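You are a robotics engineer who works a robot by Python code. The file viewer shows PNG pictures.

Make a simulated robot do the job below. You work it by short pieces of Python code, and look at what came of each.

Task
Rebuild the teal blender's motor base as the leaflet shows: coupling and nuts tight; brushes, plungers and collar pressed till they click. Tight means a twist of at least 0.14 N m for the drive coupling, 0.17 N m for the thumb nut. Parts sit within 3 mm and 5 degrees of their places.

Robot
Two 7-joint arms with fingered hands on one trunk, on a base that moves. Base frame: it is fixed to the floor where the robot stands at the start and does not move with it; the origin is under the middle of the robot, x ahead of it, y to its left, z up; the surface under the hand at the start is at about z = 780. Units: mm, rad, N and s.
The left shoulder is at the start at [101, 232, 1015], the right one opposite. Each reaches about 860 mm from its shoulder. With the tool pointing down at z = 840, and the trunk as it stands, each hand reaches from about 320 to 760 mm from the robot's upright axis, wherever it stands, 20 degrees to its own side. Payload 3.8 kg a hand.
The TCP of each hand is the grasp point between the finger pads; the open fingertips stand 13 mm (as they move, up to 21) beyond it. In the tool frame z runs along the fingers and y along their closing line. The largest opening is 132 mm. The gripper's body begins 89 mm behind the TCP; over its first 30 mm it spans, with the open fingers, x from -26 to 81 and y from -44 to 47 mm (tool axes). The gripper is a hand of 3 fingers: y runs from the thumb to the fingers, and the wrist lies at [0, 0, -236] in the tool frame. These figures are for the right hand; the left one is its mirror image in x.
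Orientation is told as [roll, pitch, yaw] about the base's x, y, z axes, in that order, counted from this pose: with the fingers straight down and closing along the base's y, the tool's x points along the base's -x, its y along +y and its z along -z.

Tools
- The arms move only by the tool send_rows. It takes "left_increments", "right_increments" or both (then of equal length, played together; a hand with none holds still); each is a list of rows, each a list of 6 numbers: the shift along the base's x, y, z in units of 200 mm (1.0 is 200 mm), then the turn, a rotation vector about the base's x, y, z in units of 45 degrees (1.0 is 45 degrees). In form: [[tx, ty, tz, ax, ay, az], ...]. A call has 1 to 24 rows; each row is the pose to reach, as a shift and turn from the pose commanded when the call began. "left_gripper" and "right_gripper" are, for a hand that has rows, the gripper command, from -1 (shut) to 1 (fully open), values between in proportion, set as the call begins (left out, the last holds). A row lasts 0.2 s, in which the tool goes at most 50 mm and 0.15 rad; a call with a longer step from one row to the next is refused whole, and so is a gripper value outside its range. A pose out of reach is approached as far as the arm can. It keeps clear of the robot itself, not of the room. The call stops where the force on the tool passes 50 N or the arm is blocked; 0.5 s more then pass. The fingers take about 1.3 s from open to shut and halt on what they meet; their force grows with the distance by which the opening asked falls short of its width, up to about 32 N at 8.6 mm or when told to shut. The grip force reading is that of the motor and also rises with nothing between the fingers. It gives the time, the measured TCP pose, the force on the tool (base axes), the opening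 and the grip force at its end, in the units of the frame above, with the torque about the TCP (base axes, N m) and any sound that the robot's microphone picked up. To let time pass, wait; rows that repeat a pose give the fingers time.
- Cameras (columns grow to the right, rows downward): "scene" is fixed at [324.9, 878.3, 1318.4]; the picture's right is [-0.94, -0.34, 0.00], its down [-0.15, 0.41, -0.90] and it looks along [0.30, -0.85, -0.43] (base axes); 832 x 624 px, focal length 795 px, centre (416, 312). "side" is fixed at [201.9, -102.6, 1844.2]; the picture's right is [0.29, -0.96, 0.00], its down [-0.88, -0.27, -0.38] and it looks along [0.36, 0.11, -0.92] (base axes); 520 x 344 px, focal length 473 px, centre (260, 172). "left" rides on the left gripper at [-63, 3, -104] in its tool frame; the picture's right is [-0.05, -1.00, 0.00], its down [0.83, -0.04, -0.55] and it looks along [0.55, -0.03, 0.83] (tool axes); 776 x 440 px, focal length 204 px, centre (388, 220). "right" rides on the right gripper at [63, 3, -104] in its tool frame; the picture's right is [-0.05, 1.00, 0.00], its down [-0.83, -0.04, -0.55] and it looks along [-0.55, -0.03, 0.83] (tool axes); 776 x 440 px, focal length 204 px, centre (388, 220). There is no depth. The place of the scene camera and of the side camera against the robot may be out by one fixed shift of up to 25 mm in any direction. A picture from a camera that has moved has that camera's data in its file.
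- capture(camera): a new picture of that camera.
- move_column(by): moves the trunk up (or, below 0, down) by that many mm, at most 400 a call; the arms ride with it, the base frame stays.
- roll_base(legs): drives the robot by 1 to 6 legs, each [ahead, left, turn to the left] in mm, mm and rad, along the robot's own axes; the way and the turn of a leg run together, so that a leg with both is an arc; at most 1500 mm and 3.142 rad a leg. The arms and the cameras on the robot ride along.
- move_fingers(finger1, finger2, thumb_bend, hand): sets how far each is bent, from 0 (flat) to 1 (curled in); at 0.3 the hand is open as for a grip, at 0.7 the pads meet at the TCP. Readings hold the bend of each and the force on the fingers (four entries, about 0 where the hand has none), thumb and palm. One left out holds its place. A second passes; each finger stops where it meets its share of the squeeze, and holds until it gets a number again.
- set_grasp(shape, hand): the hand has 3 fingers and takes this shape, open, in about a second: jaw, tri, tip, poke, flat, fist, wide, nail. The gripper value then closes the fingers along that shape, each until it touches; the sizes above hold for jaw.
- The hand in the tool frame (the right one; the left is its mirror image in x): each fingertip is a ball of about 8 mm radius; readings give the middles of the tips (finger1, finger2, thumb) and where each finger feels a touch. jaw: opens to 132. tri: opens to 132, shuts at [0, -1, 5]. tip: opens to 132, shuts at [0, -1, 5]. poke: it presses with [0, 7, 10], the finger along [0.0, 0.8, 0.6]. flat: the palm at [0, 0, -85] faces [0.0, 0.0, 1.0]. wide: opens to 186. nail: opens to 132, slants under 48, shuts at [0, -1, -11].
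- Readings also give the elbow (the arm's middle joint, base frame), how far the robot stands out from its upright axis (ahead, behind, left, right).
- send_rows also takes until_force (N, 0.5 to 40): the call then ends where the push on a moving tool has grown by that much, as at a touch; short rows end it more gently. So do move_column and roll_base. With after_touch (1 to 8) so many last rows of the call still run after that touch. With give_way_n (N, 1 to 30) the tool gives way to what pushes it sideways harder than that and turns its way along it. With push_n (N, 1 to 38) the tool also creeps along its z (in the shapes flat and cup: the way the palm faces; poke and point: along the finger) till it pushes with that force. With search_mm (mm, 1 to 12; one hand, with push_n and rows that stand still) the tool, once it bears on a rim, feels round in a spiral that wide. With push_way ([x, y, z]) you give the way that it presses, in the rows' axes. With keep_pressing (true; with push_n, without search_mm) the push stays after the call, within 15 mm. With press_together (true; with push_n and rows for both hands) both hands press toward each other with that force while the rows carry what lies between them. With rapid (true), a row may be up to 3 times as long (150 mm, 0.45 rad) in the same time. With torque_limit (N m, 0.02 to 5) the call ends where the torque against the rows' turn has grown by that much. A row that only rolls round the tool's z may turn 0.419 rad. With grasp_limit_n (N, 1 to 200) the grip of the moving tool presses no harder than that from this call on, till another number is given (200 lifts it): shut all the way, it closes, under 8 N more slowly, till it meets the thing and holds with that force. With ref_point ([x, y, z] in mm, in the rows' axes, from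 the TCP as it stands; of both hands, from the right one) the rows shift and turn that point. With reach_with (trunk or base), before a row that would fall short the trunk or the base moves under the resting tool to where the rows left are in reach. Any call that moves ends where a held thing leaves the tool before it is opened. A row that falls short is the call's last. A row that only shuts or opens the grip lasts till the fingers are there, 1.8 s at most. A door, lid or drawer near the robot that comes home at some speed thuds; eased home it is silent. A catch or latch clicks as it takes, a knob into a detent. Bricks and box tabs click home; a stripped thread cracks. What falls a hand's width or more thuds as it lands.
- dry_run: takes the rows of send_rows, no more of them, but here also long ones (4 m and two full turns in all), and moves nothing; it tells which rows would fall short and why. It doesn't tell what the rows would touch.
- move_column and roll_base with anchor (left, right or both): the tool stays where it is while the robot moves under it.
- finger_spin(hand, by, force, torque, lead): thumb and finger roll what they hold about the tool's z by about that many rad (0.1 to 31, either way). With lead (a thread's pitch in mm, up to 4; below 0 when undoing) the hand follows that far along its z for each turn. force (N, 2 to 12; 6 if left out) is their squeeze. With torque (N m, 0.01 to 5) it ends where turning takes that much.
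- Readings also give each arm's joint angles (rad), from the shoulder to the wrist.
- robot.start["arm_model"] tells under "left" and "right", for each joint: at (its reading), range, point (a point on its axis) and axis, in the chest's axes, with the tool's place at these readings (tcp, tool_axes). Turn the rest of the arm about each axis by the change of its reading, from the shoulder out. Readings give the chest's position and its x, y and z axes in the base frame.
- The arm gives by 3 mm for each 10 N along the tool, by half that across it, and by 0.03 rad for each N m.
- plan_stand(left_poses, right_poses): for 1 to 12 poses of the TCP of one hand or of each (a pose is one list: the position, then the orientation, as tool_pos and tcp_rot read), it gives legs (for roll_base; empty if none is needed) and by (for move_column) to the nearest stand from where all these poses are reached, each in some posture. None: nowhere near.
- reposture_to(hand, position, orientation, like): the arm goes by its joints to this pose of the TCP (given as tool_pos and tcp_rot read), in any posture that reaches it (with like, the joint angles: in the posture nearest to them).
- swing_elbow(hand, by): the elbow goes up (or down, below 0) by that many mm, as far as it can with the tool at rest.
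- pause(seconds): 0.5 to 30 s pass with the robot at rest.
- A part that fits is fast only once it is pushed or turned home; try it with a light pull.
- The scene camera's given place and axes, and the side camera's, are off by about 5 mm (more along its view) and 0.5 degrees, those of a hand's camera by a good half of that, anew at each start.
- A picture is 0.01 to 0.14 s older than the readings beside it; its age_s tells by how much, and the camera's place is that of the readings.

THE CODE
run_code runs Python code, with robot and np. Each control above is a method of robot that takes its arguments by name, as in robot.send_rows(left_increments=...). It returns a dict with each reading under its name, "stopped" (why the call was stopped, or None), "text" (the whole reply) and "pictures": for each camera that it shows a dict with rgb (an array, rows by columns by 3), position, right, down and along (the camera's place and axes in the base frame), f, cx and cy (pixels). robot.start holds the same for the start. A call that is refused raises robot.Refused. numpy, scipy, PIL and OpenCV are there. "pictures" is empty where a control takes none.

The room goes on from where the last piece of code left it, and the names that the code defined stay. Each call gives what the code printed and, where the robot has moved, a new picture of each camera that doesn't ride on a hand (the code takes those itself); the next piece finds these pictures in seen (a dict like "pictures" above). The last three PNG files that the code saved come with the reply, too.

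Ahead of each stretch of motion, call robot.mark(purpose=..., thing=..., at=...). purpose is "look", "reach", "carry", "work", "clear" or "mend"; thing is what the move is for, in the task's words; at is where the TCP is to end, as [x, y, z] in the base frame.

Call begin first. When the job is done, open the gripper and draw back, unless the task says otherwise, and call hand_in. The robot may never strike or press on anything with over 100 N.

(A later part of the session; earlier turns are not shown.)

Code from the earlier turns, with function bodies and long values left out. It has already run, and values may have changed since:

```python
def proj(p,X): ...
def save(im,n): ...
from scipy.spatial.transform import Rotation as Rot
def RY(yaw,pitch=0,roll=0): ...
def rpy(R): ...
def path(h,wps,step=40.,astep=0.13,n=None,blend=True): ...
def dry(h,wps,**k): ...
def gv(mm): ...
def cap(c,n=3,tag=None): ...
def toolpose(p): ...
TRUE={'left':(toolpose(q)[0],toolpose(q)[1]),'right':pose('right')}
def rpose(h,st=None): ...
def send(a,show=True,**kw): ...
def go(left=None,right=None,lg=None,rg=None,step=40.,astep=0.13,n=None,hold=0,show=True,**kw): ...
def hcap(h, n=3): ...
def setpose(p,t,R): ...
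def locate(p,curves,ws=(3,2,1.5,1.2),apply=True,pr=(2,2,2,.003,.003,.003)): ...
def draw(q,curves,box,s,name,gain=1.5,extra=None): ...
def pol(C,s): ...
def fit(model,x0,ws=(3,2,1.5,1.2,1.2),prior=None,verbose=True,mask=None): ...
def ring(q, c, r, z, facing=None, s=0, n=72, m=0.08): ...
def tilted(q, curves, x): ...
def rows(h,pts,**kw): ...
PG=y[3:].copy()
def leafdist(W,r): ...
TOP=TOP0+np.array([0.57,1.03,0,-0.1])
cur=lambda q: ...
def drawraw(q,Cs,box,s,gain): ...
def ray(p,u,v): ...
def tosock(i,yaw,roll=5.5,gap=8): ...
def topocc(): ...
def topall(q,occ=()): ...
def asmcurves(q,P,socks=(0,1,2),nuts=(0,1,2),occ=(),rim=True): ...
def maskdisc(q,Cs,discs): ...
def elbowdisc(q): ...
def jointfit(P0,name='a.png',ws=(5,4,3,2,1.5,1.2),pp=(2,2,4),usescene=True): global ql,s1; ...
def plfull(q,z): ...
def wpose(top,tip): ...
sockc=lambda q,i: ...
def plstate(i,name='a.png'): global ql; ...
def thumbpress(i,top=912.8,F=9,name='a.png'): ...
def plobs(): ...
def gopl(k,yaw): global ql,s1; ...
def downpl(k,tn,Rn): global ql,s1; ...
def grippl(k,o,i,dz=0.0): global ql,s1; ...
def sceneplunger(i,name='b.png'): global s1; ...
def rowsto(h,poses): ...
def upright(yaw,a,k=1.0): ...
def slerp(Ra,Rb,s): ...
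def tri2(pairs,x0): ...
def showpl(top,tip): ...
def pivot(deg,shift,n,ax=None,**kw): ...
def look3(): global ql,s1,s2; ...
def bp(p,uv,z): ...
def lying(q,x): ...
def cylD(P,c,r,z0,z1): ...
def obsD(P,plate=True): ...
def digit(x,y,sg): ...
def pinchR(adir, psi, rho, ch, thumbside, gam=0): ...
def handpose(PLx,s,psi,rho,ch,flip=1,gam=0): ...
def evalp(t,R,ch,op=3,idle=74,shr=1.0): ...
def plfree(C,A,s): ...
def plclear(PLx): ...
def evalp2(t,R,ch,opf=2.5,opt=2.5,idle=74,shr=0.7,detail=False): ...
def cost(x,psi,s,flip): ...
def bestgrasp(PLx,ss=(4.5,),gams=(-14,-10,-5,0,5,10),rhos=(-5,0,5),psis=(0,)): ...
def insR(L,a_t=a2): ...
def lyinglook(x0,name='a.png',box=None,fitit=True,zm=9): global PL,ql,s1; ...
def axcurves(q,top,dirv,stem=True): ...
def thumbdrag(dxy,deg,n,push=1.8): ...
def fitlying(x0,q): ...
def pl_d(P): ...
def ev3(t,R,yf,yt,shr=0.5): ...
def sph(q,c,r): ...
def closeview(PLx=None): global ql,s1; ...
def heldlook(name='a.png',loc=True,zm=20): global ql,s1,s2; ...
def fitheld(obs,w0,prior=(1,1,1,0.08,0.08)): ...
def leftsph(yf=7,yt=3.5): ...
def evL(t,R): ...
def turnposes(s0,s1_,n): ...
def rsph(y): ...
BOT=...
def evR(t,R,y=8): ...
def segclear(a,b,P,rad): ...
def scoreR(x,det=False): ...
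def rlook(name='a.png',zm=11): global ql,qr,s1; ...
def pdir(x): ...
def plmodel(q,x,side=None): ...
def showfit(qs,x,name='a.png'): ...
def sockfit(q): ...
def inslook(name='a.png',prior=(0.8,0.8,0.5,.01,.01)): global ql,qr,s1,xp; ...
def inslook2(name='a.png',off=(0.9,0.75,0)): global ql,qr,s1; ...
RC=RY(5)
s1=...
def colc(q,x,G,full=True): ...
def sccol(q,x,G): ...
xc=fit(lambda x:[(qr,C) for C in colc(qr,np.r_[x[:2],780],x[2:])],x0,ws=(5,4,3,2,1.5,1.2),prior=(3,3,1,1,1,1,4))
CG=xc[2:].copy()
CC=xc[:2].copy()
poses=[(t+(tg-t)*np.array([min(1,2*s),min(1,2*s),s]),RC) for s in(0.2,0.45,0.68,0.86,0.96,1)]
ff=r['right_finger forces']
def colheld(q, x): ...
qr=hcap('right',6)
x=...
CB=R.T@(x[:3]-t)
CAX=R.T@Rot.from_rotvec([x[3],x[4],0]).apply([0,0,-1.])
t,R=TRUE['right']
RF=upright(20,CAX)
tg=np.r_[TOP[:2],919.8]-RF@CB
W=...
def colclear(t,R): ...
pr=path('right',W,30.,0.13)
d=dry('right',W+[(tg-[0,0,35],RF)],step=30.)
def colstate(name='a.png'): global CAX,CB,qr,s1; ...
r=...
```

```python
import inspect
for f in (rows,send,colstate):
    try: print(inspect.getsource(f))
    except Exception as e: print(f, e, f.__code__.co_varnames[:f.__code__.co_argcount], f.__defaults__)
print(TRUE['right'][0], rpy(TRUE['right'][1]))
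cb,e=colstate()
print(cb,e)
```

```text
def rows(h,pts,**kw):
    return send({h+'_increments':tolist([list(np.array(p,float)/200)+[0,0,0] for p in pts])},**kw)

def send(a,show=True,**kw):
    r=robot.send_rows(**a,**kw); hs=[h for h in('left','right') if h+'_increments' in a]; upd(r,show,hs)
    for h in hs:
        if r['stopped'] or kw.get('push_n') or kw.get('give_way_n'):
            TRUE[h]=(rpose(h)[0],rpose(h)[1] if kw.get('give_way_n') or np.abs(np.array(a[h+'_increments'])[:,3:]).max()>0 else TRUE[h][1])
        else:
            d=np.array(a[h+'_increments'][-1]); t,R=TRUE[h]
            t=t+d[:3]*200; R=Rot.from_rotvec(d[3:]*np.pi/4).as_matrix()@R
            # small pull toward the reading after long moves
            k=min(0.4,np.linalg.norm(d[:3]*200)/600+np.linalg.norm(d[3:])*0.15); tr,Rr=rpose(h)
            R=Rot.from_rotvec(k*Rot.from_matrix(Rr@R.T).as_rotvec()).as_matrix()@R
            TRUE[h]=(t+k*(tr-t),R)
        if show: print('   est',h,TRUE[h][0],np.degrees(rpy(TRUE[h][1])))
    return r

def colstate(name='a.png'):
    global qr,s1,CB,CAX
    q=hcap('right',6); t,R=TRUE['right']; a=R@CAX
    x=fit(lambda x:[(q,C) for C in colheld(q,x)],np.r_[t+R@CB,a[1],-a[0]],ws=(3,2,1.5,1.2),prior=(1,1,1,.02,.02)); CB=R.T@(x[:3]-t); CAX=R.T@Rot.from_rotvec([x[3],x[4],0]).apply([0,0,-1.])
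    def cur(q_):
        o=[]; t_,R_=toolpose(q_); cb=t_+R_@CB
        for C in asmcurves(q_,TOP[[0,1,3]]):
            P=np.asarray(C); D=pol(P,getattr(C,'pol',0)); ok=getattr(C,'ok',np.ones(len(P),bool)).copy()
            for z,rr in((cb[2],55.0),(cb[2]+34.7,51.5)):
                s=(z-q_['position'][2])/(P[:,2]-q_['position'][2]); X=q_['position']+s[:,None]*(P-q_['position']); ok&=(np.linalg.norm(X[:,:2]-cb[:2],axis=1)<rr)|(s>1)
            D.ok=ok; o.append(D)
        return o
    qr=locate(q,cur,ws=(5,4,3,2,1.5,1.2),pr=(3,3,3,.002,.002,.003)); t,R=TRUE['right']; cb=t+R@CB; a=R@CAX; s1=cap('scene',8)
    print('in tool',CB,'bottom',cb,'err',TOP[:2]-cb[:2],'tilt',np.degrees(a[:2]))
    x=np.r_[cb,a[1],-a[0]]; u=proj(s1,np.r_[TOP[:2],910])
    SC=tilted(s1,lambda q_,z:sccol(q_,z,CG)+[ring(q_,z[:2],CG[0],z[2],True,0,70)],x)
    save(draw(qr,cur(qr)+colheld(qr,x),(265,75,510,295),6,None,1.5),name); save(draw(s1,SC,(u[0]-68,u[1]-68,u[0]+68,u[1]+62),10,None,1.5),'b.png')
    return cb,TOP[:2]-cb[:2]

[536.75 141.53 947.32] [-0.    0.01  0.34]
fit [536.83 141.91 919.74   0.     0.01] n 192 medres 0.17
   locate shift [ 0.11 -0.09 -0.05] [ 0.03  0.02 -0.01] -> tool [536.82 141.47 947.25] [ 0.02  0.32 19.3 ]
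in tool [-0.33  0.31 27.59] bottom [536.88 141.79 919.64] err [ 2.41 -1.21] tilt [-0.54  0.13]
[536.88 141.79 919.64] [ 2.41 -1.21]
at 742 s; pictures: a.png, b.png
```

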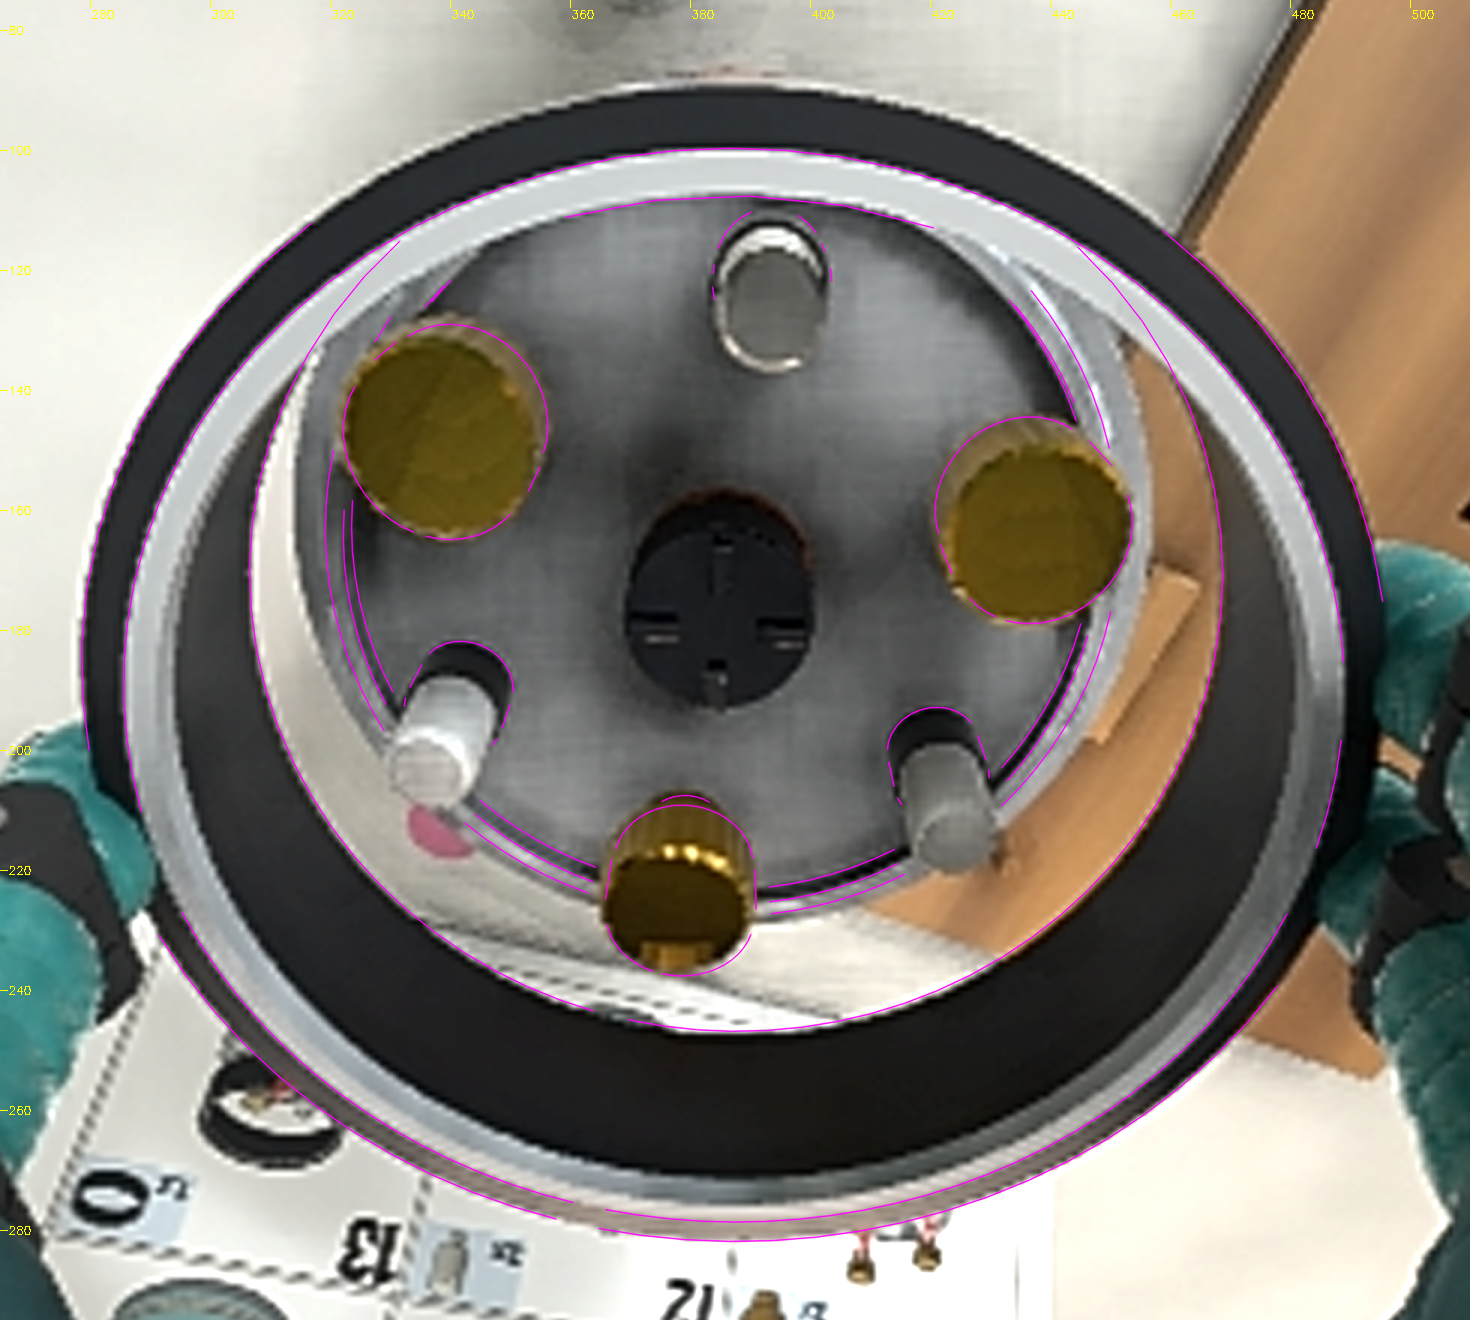

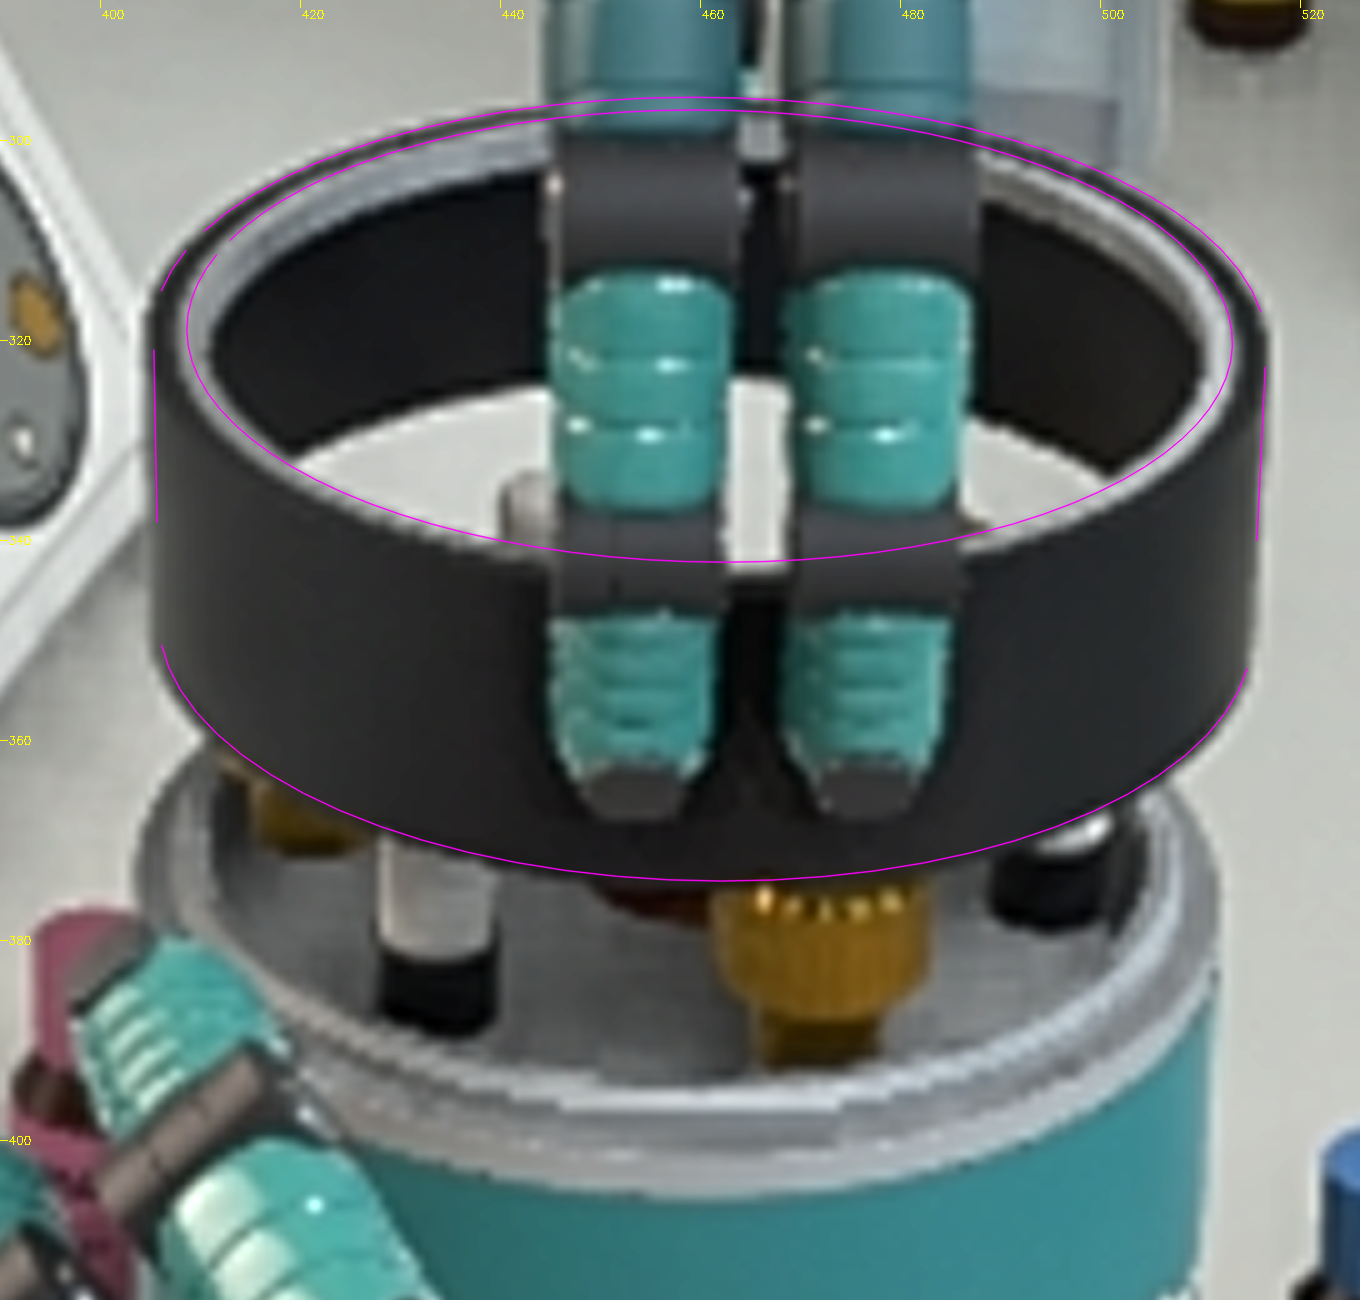

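```python
robot.mark(purpose='carry',thing='collar',at=[539.1,140.3,914.5])
r=rows('right',[(1.6,-1.0,-1.5),(2.1,-1.2,-4),(2.1,-1.2,-8),(2.1,-1.2,-12),(2.1,-1.2,-16),(2.1,-1.2,-20),(2.1,-1.2,-23.5),(2.1,-1.2,-25.5)],until_force=3)
cb,e=colstate()
```

```text
t 743.5 stopped: None
   right_touch [[9.2, 59.0, 5.9], [-10.2, 59.0, 6.2], [0.6, -58.3, 0.5]]
   right joints allow a turn about the tool's z of [3.84, -2.443]
   right [539.9, 139.1, 922.8] [-0.4  -0.34 19.82] F [0.4, 0.0, -0.8] M [0.0, -0.03, 0.0] gap 114.6 gf 20.0 ff [10.2, 9.5, 0.0, 0.0, 19.4, 0.1]
   est right [538.97 140.22 921.8 ] [-0.    0.29 19.32]
fit [539.   140.61 894.27   0.     0.01] n 192 medres 0.15
   locate shift [-0.14  4.7  -0.5 ] [-1.8  -1.16  0.03] -> tool [540.94 141.64 922.05] [-2.09 -0.21 19.36]
in tool [-0.29  0.33 27.55] bottom [541.52 141.1  894.48] err [-2.23 -0.52] tilt [ 0.57 -1.71]
at 744 s; pictures: scene, side, a.png, b.png
```

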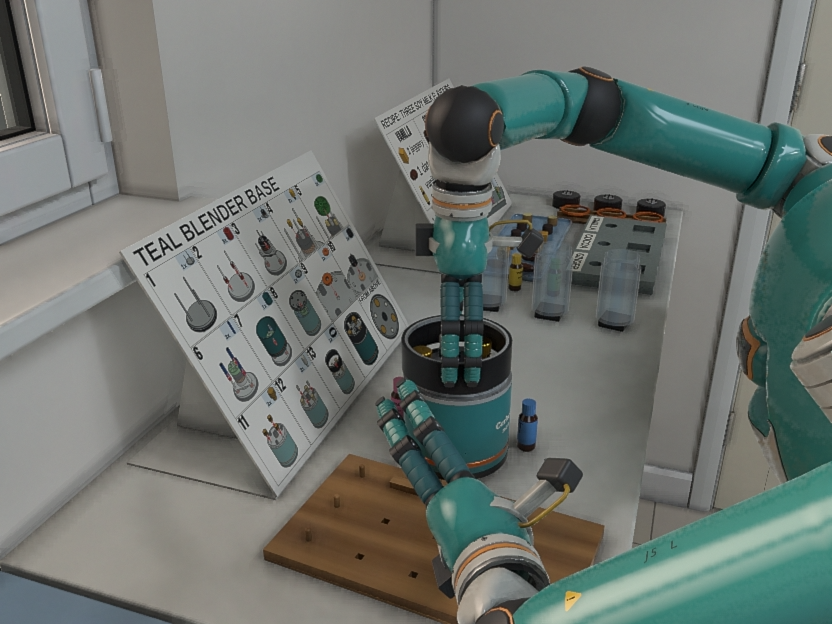

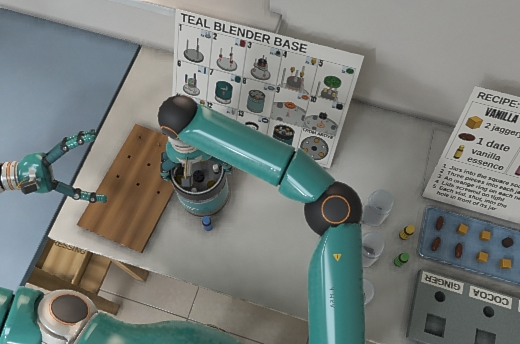

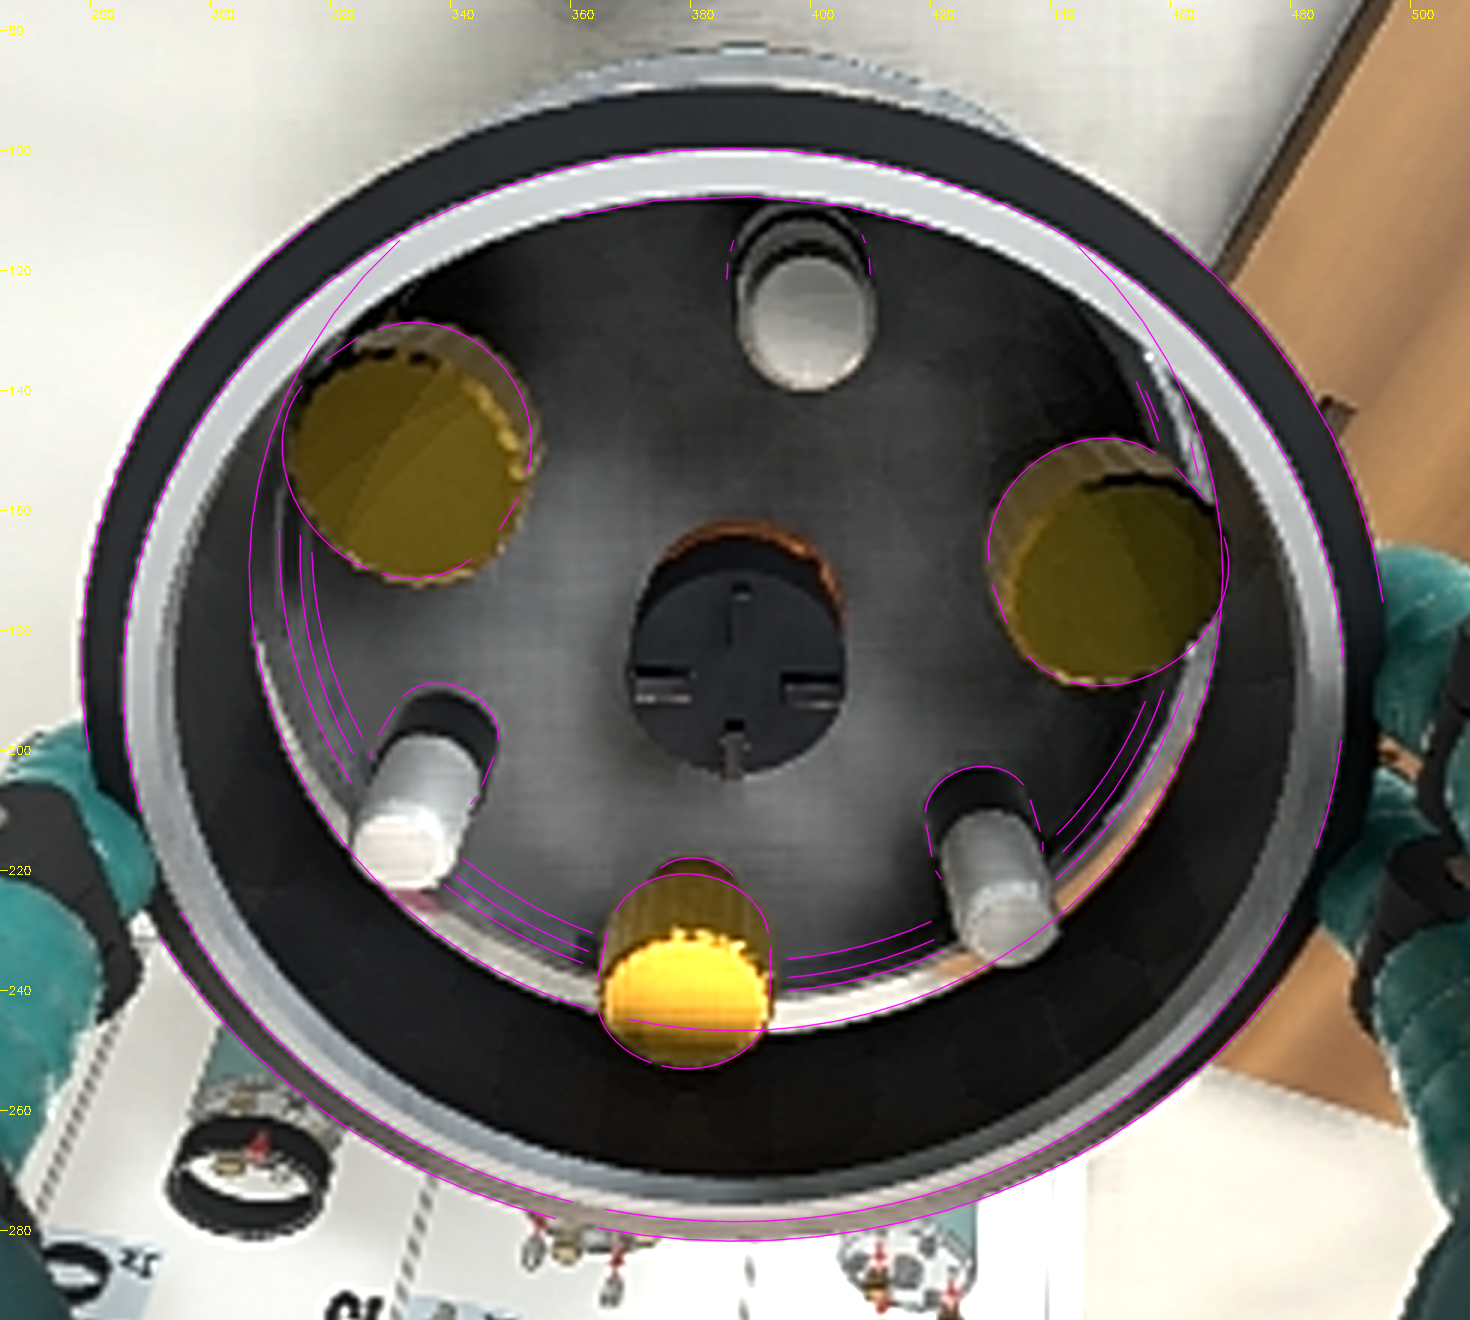

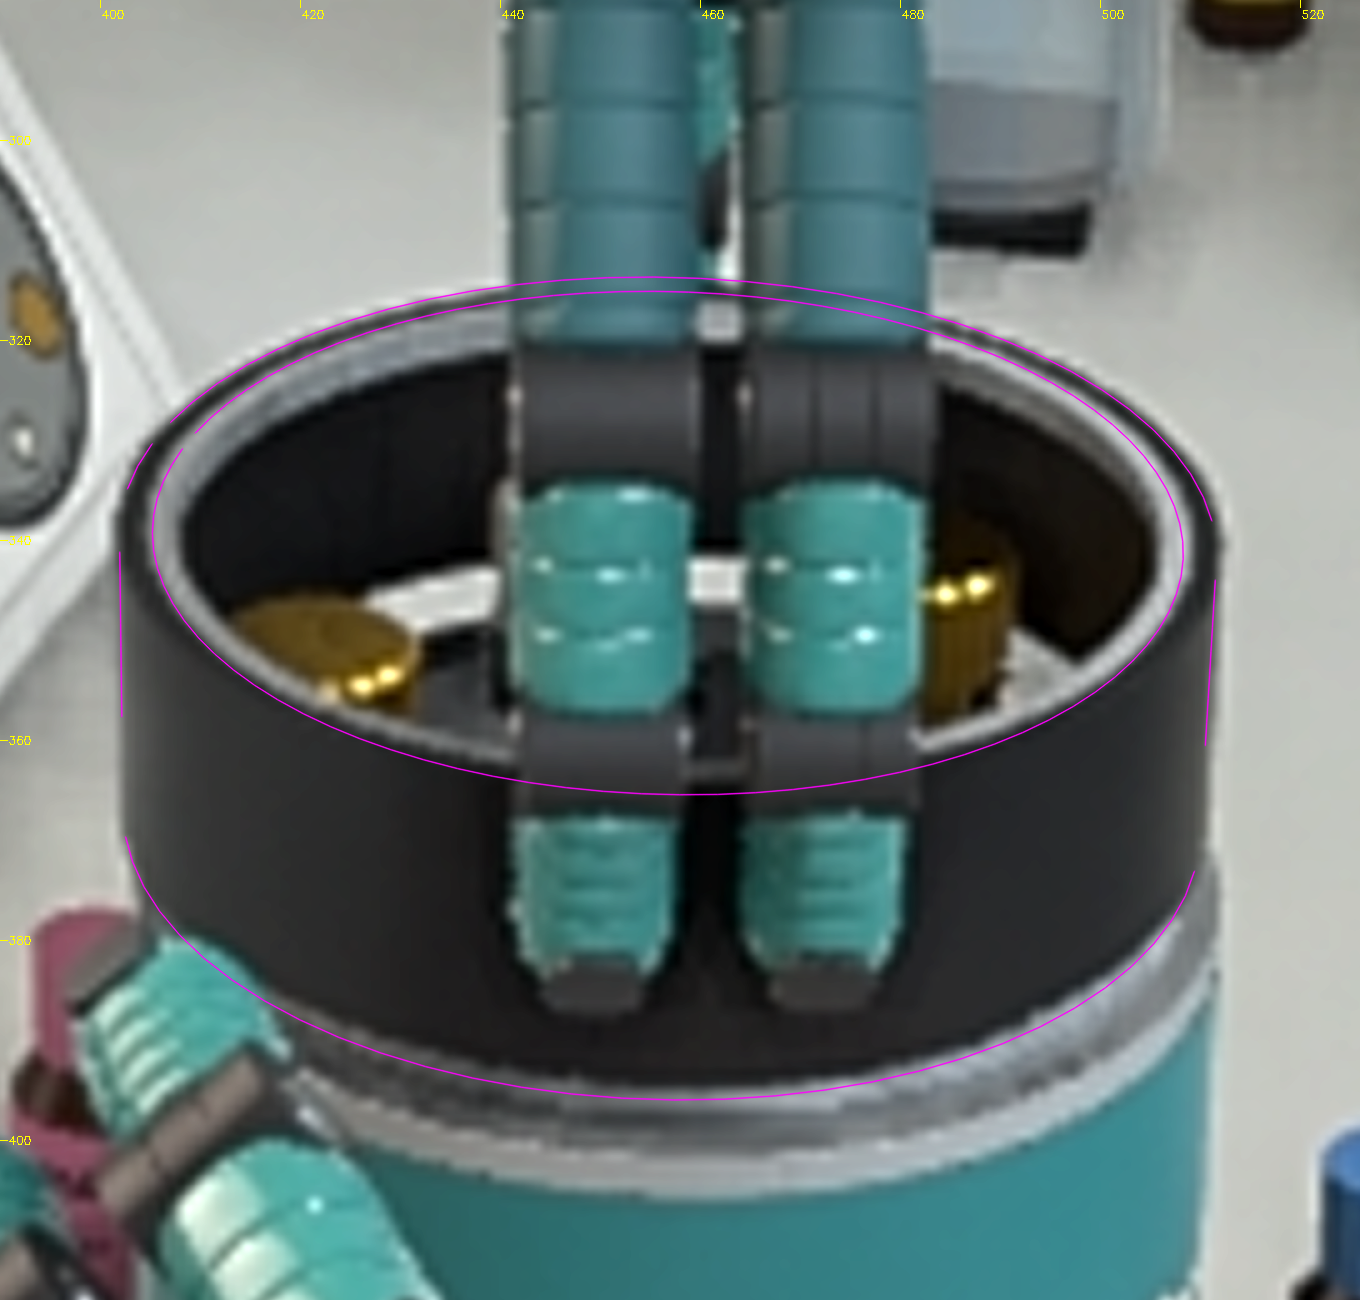

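```python
TRUE['right']=(np.array([539.3,139.9,922.0]),Rot.from_euler('xyz',np.radians([0,0.29,19.32])).as_matrix()@RY(0)) if False else TRUE['right']
print(PG)
print(rpose('right')[0],np.degrees(rpy(rpose('right')[1])))
```

```text
[59.49 54.08 51.71  4.24 40.92  6.94  9.67  3.74  4.62]
[539.9 139.1 922.8] [-0.4  -0.34 19.82]
at 744 s; pictures: none, as the robot has not moved
```

```python
def cur2(q_):
    o=[]; t_,R_=toolpose(q_); cb=t_+R_@CB
    for C in asmcurves(q_,TOP[[0,1,3]]):
        P=np.asarray(C); D=pol(P,getattr(C,'pol',0)); ok=getattr(C,'ok',np.ones(len(P),bool)).copy()
        for z,rr in((cb[2],55.0),(cb[2]+34.7,51.5)):
            s=(z-q_['position'][2])/(P[:,2]-q_['position'][2]); X=q_['position']+s[:,None]*(P-q_['position']); ok&=(np.linalg.norm(X[:,:2]-cb[:2],axis=1)<rr)|(s>1)
        D.ok=ok; o.append(D)
    return o
p6=cap('right',8)
res=[]
for t0,rp in (((539.9,139.1,922.3),(-0.2,0,19.4)),((540.8,139.5,922.3),(-0.3,-0.2,19.3)),((541.5,139.,922.3),(-0.4,-0.3,19.3))):
    q=setpose(dict(p6),np.array(t0),RY(rp[2],rp[1],rp[0]))
    qr=locate(q,cur2,ws=(3,2,1.5,1.2),apply=False,pr=(3,3,3,.0005,.0005,.002)); t,R=toolpose(qr); cb=t+R@CB; print('bottom',cb,'err',TOP[:2]-cb[:2]); res.append(qr)
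qr=res[1]; t,R=toolpose(qr); cb=t+R@CB; a=R@CAX; x=np.r_[cb,a[1],-a[0]]
save(draw(qr,cur2(qr)+colheld(qr,x),(265,75,510,295),6,None,1.5),'a.png')
s1=cap('scene',8)
scm=lambda x:[(s1,C) for C in tilted(s1,lambda q_,z:sccol(q_,z,CG)+[ring(q_,z[:2],CG[0],z[2],True,0,70)],x)]
xs=fit(scm,x,ws=(2,1.5,1.2),prior=(3,3,.3,.01,.01)); u=proj(s1,np.r_[TOP[:2],910])
save(draw(s1,[C for _,C in scm(xs)]+[ring(s1,TOP[:2],59.49,886.76,True,0,70),ring(s1,TOP[:2],54.08,891,True,0,70)],(u[0]-68,u[1]-68,u[0]+68,u[1]+62),10,None,1.5),'b.png')
```

```text
locate shift [1.11 1.49 0.41] [-0.   -0.01  0.22] -> tool [540.98 140.8  922.72] [-0.21 -0.01 19.62]
bottom [541.17 141.11 895.16] err [-1.89 -0.53]
   locate shift [0.3  1.   0.22] [-0.01 -0.    0.37] -> tool [541.   140.86 922.52] [-0.31 -0.2  19.67]
bottom [541.3  141.16 894.97] err [-2.01 -0.58]
   locate shift [-0.48  1.59  0.2 ] [-0.01 -0.    0.34] -> tool [540.93 140.91 922.49] [-0.41 -0.3  19.64]
bottom [541.29 141.18 894.94] err [-2.  -0.6]
fit [539.41 147.54 898.28  -0.01  -0.  ] n 162 medres 0.19
at 744 s; pictures: a.png, b.png
```

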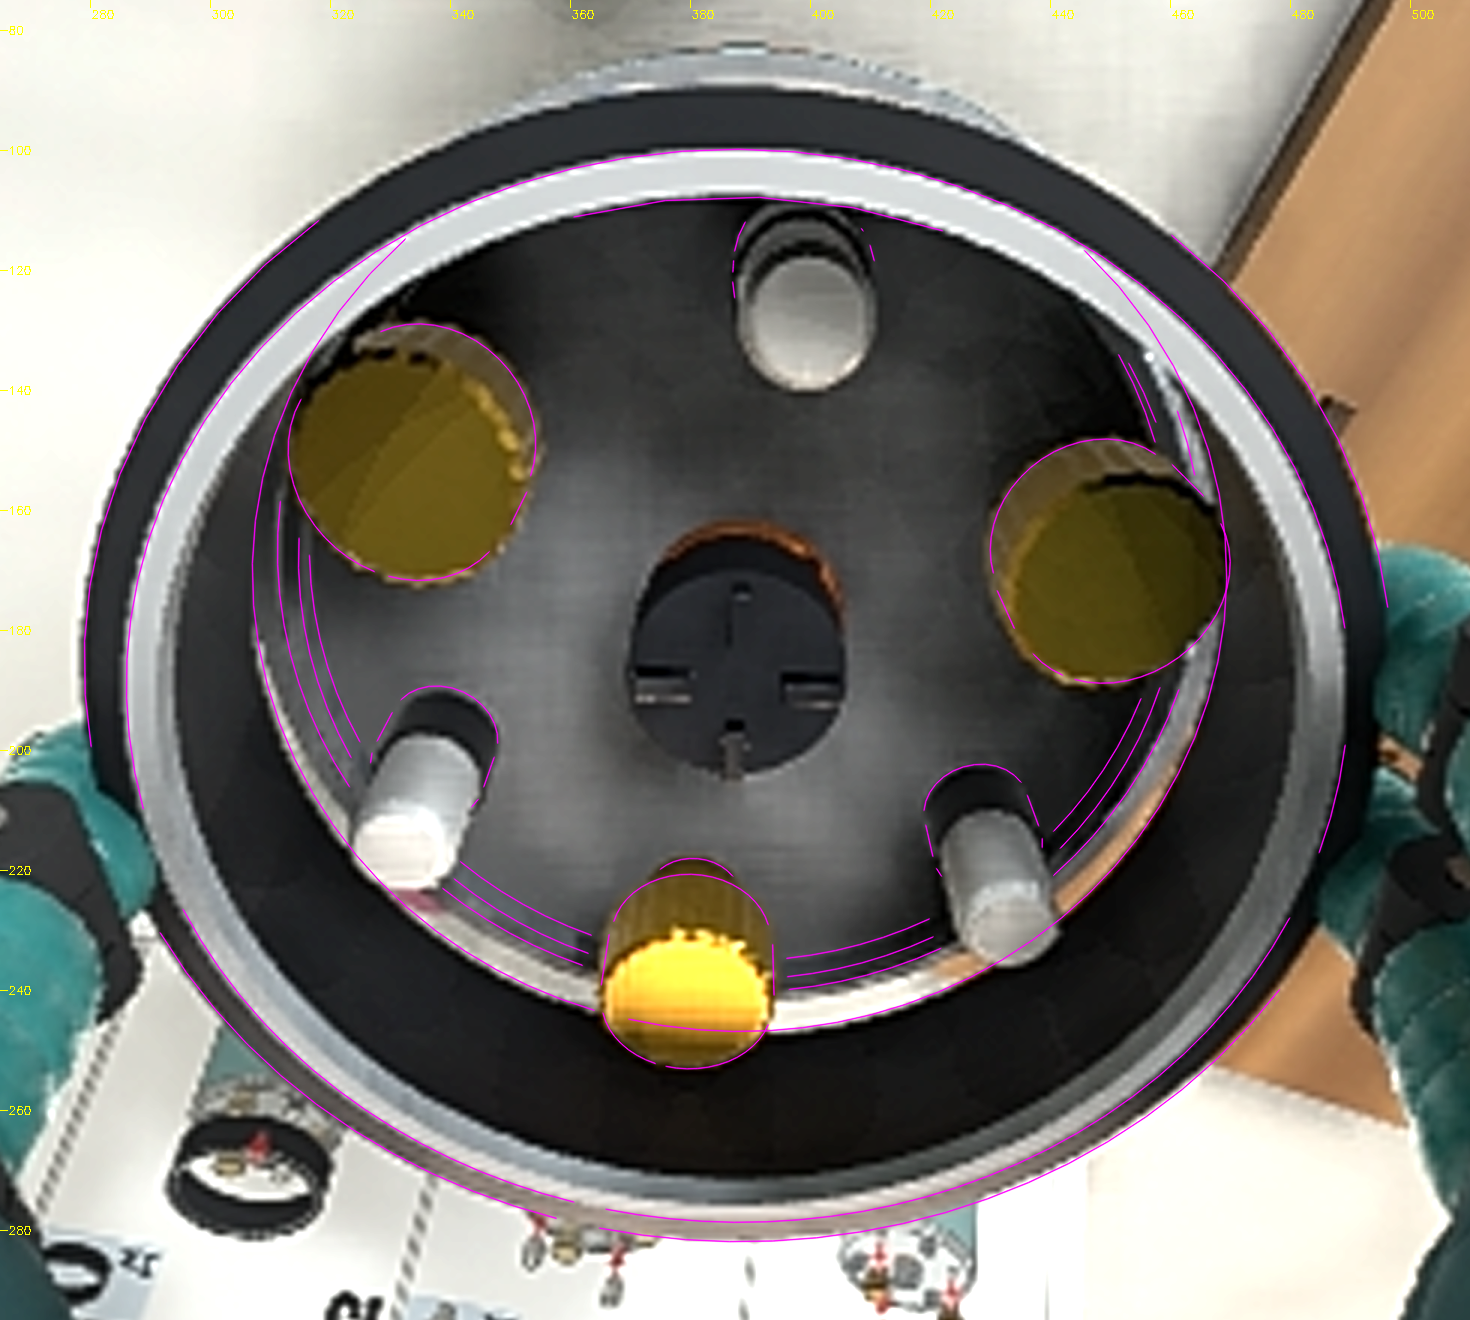

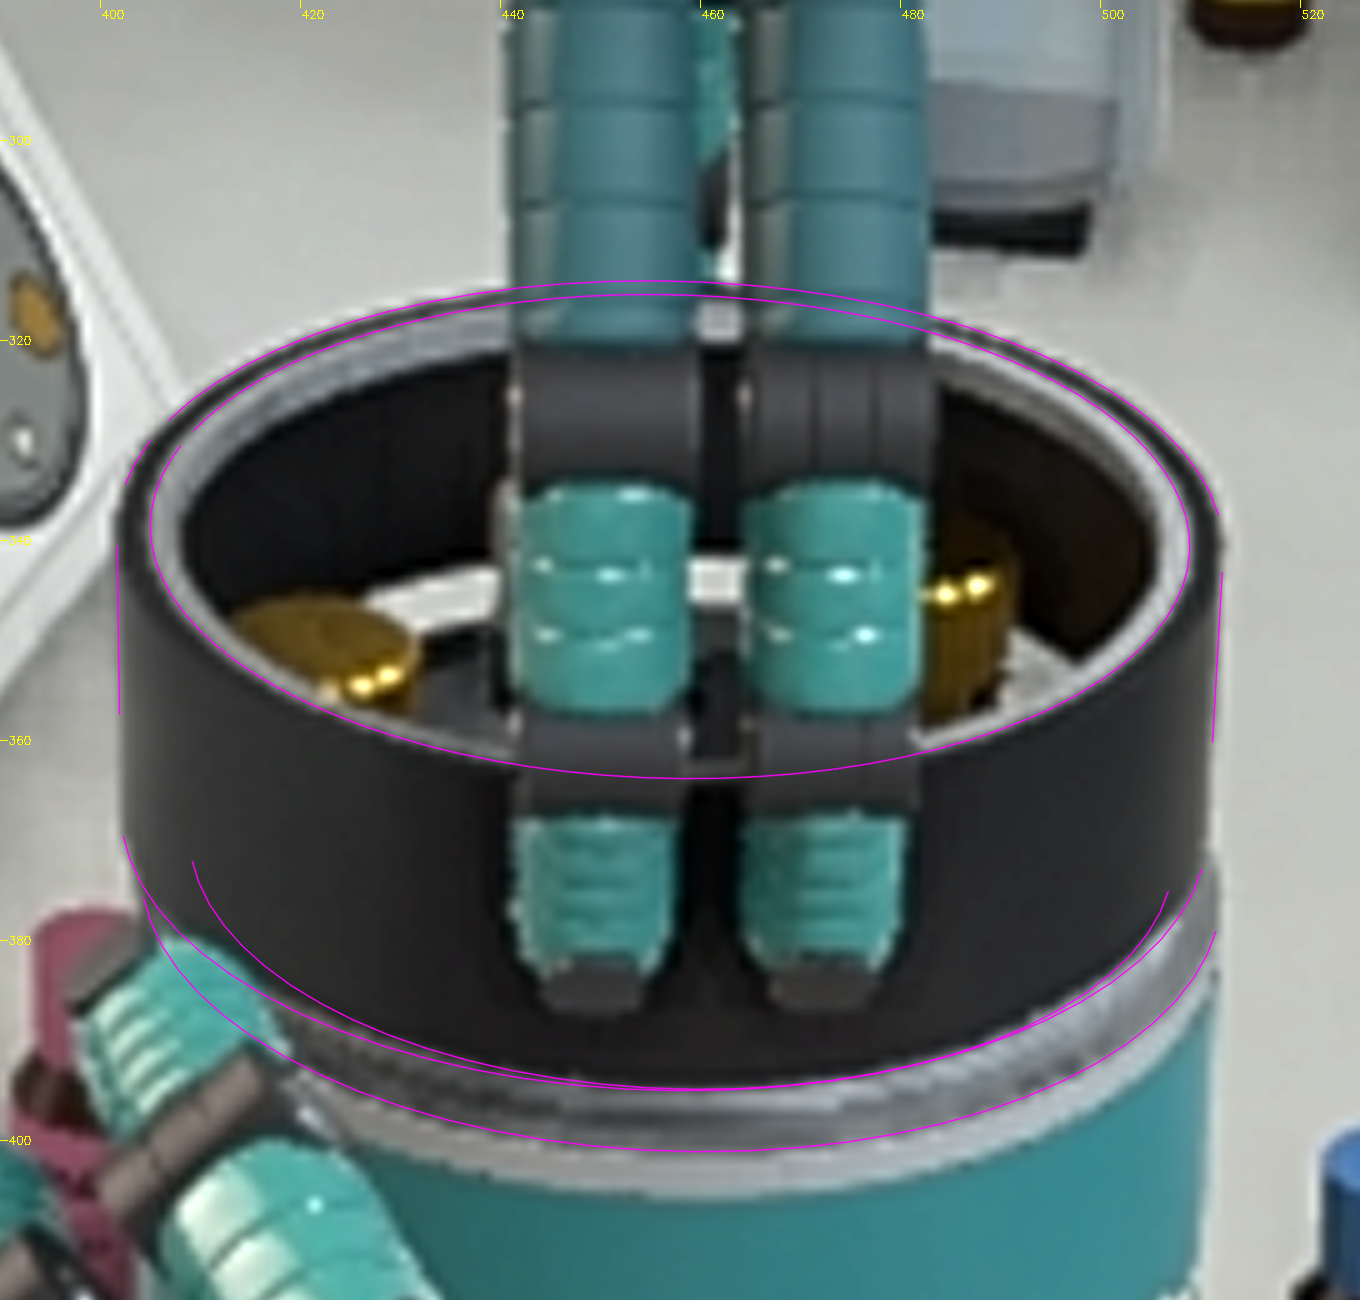

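```python
TRUE['right']=toolpose(res[1])
def colstate2():
    global qr,s1
    q=hcap('right',8)
    qr=locate(q,cur2,ws=(3,2,1.5,1.2),pr=(3,3,3,.0005,.0005,.002)); t,R=TRUE['right']; cb=t+R@CB; a=R@CAX; x=np.r_[cb,a[1],-a[0]]
    print('bottom',cb,'err',TOP[:2]-cb[:2],'tilt',np.degrees(a[:2]))
    save(draw(qr,cur2(qr)+colheld(qr,x),(265,75,510,295),6,None,1.5),'a.png')
    s1=cap('scene',8)
    scm=lambda x:[(s1,C) for C in tilted(s1,lambda q_,z:sccol(q_,z,CG)+[ring(q_,z[:2],CG[0],z[2],True,0,70)],x)]
    xs=fit(scm,x,ws=(2,1.5,1.2),prior=(3,3,.3,.01,.01)); u=proj(s1,np.r_[TOP[:2],910])
    d=xs[:3]-s1['position']; print('scene, at y of hand fit',xs[:3]+d*(cb[1]-xs[1])/d[1])
    save(draw(s1,[C for _,C in scm(xs)]+[ring(s1,TOP[:2],59.49,886.76,True,0,70)],(u[0]-68,u[1]-68,u[0]+68,u[1]+62),10,None,1.5),'b.png')
    return cb,TOP[:2]-cb[:2]
r=rows('right',[(-1.2,-0.4,-1.0),(-1.6,-0.5,-2.0)],until_force=3)
cb,e=colstate2()
```

```text
t 744.2 stopped: None
   right_touch [[9.6, 58.9, 5.8], [-10.2, 59.4, 5.9], [0.1, -58.7, 0.3]]
   right joints allow a turn about the tool's z of [3.84, -2.443]
   right [538.8, 138.6, 921.3] [-0.4  -0.29 19.77] F [-0.1, 0.2, 0.0] M [0.03, -0.02, 0.04] gap 114.6 gf 19.8 ff [10.2, 9.5, 0.0, 0.0, 19.4, 0.0]
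   est right [539.4  140.35 920.52] [-0.31 -0.2  19.67]
   locate shift [-0.3  -0.07  0.2 ] [-0.01 -0.01  0.18] -> tool [539.06 140.44 920.72] [-0.31 -0.2  19.85]
bottom [539.36 140.73 893.17] err [-0.07 -0.15] tilt [-0.01  0.02]
fit [537.57 146.54 896.42   0.     0.01] n 161 medres 0.21
scene, at y of hand fit [539.21 140.73 893.02]
at 744 s; pictures: scene, side, a.png, b.png
```

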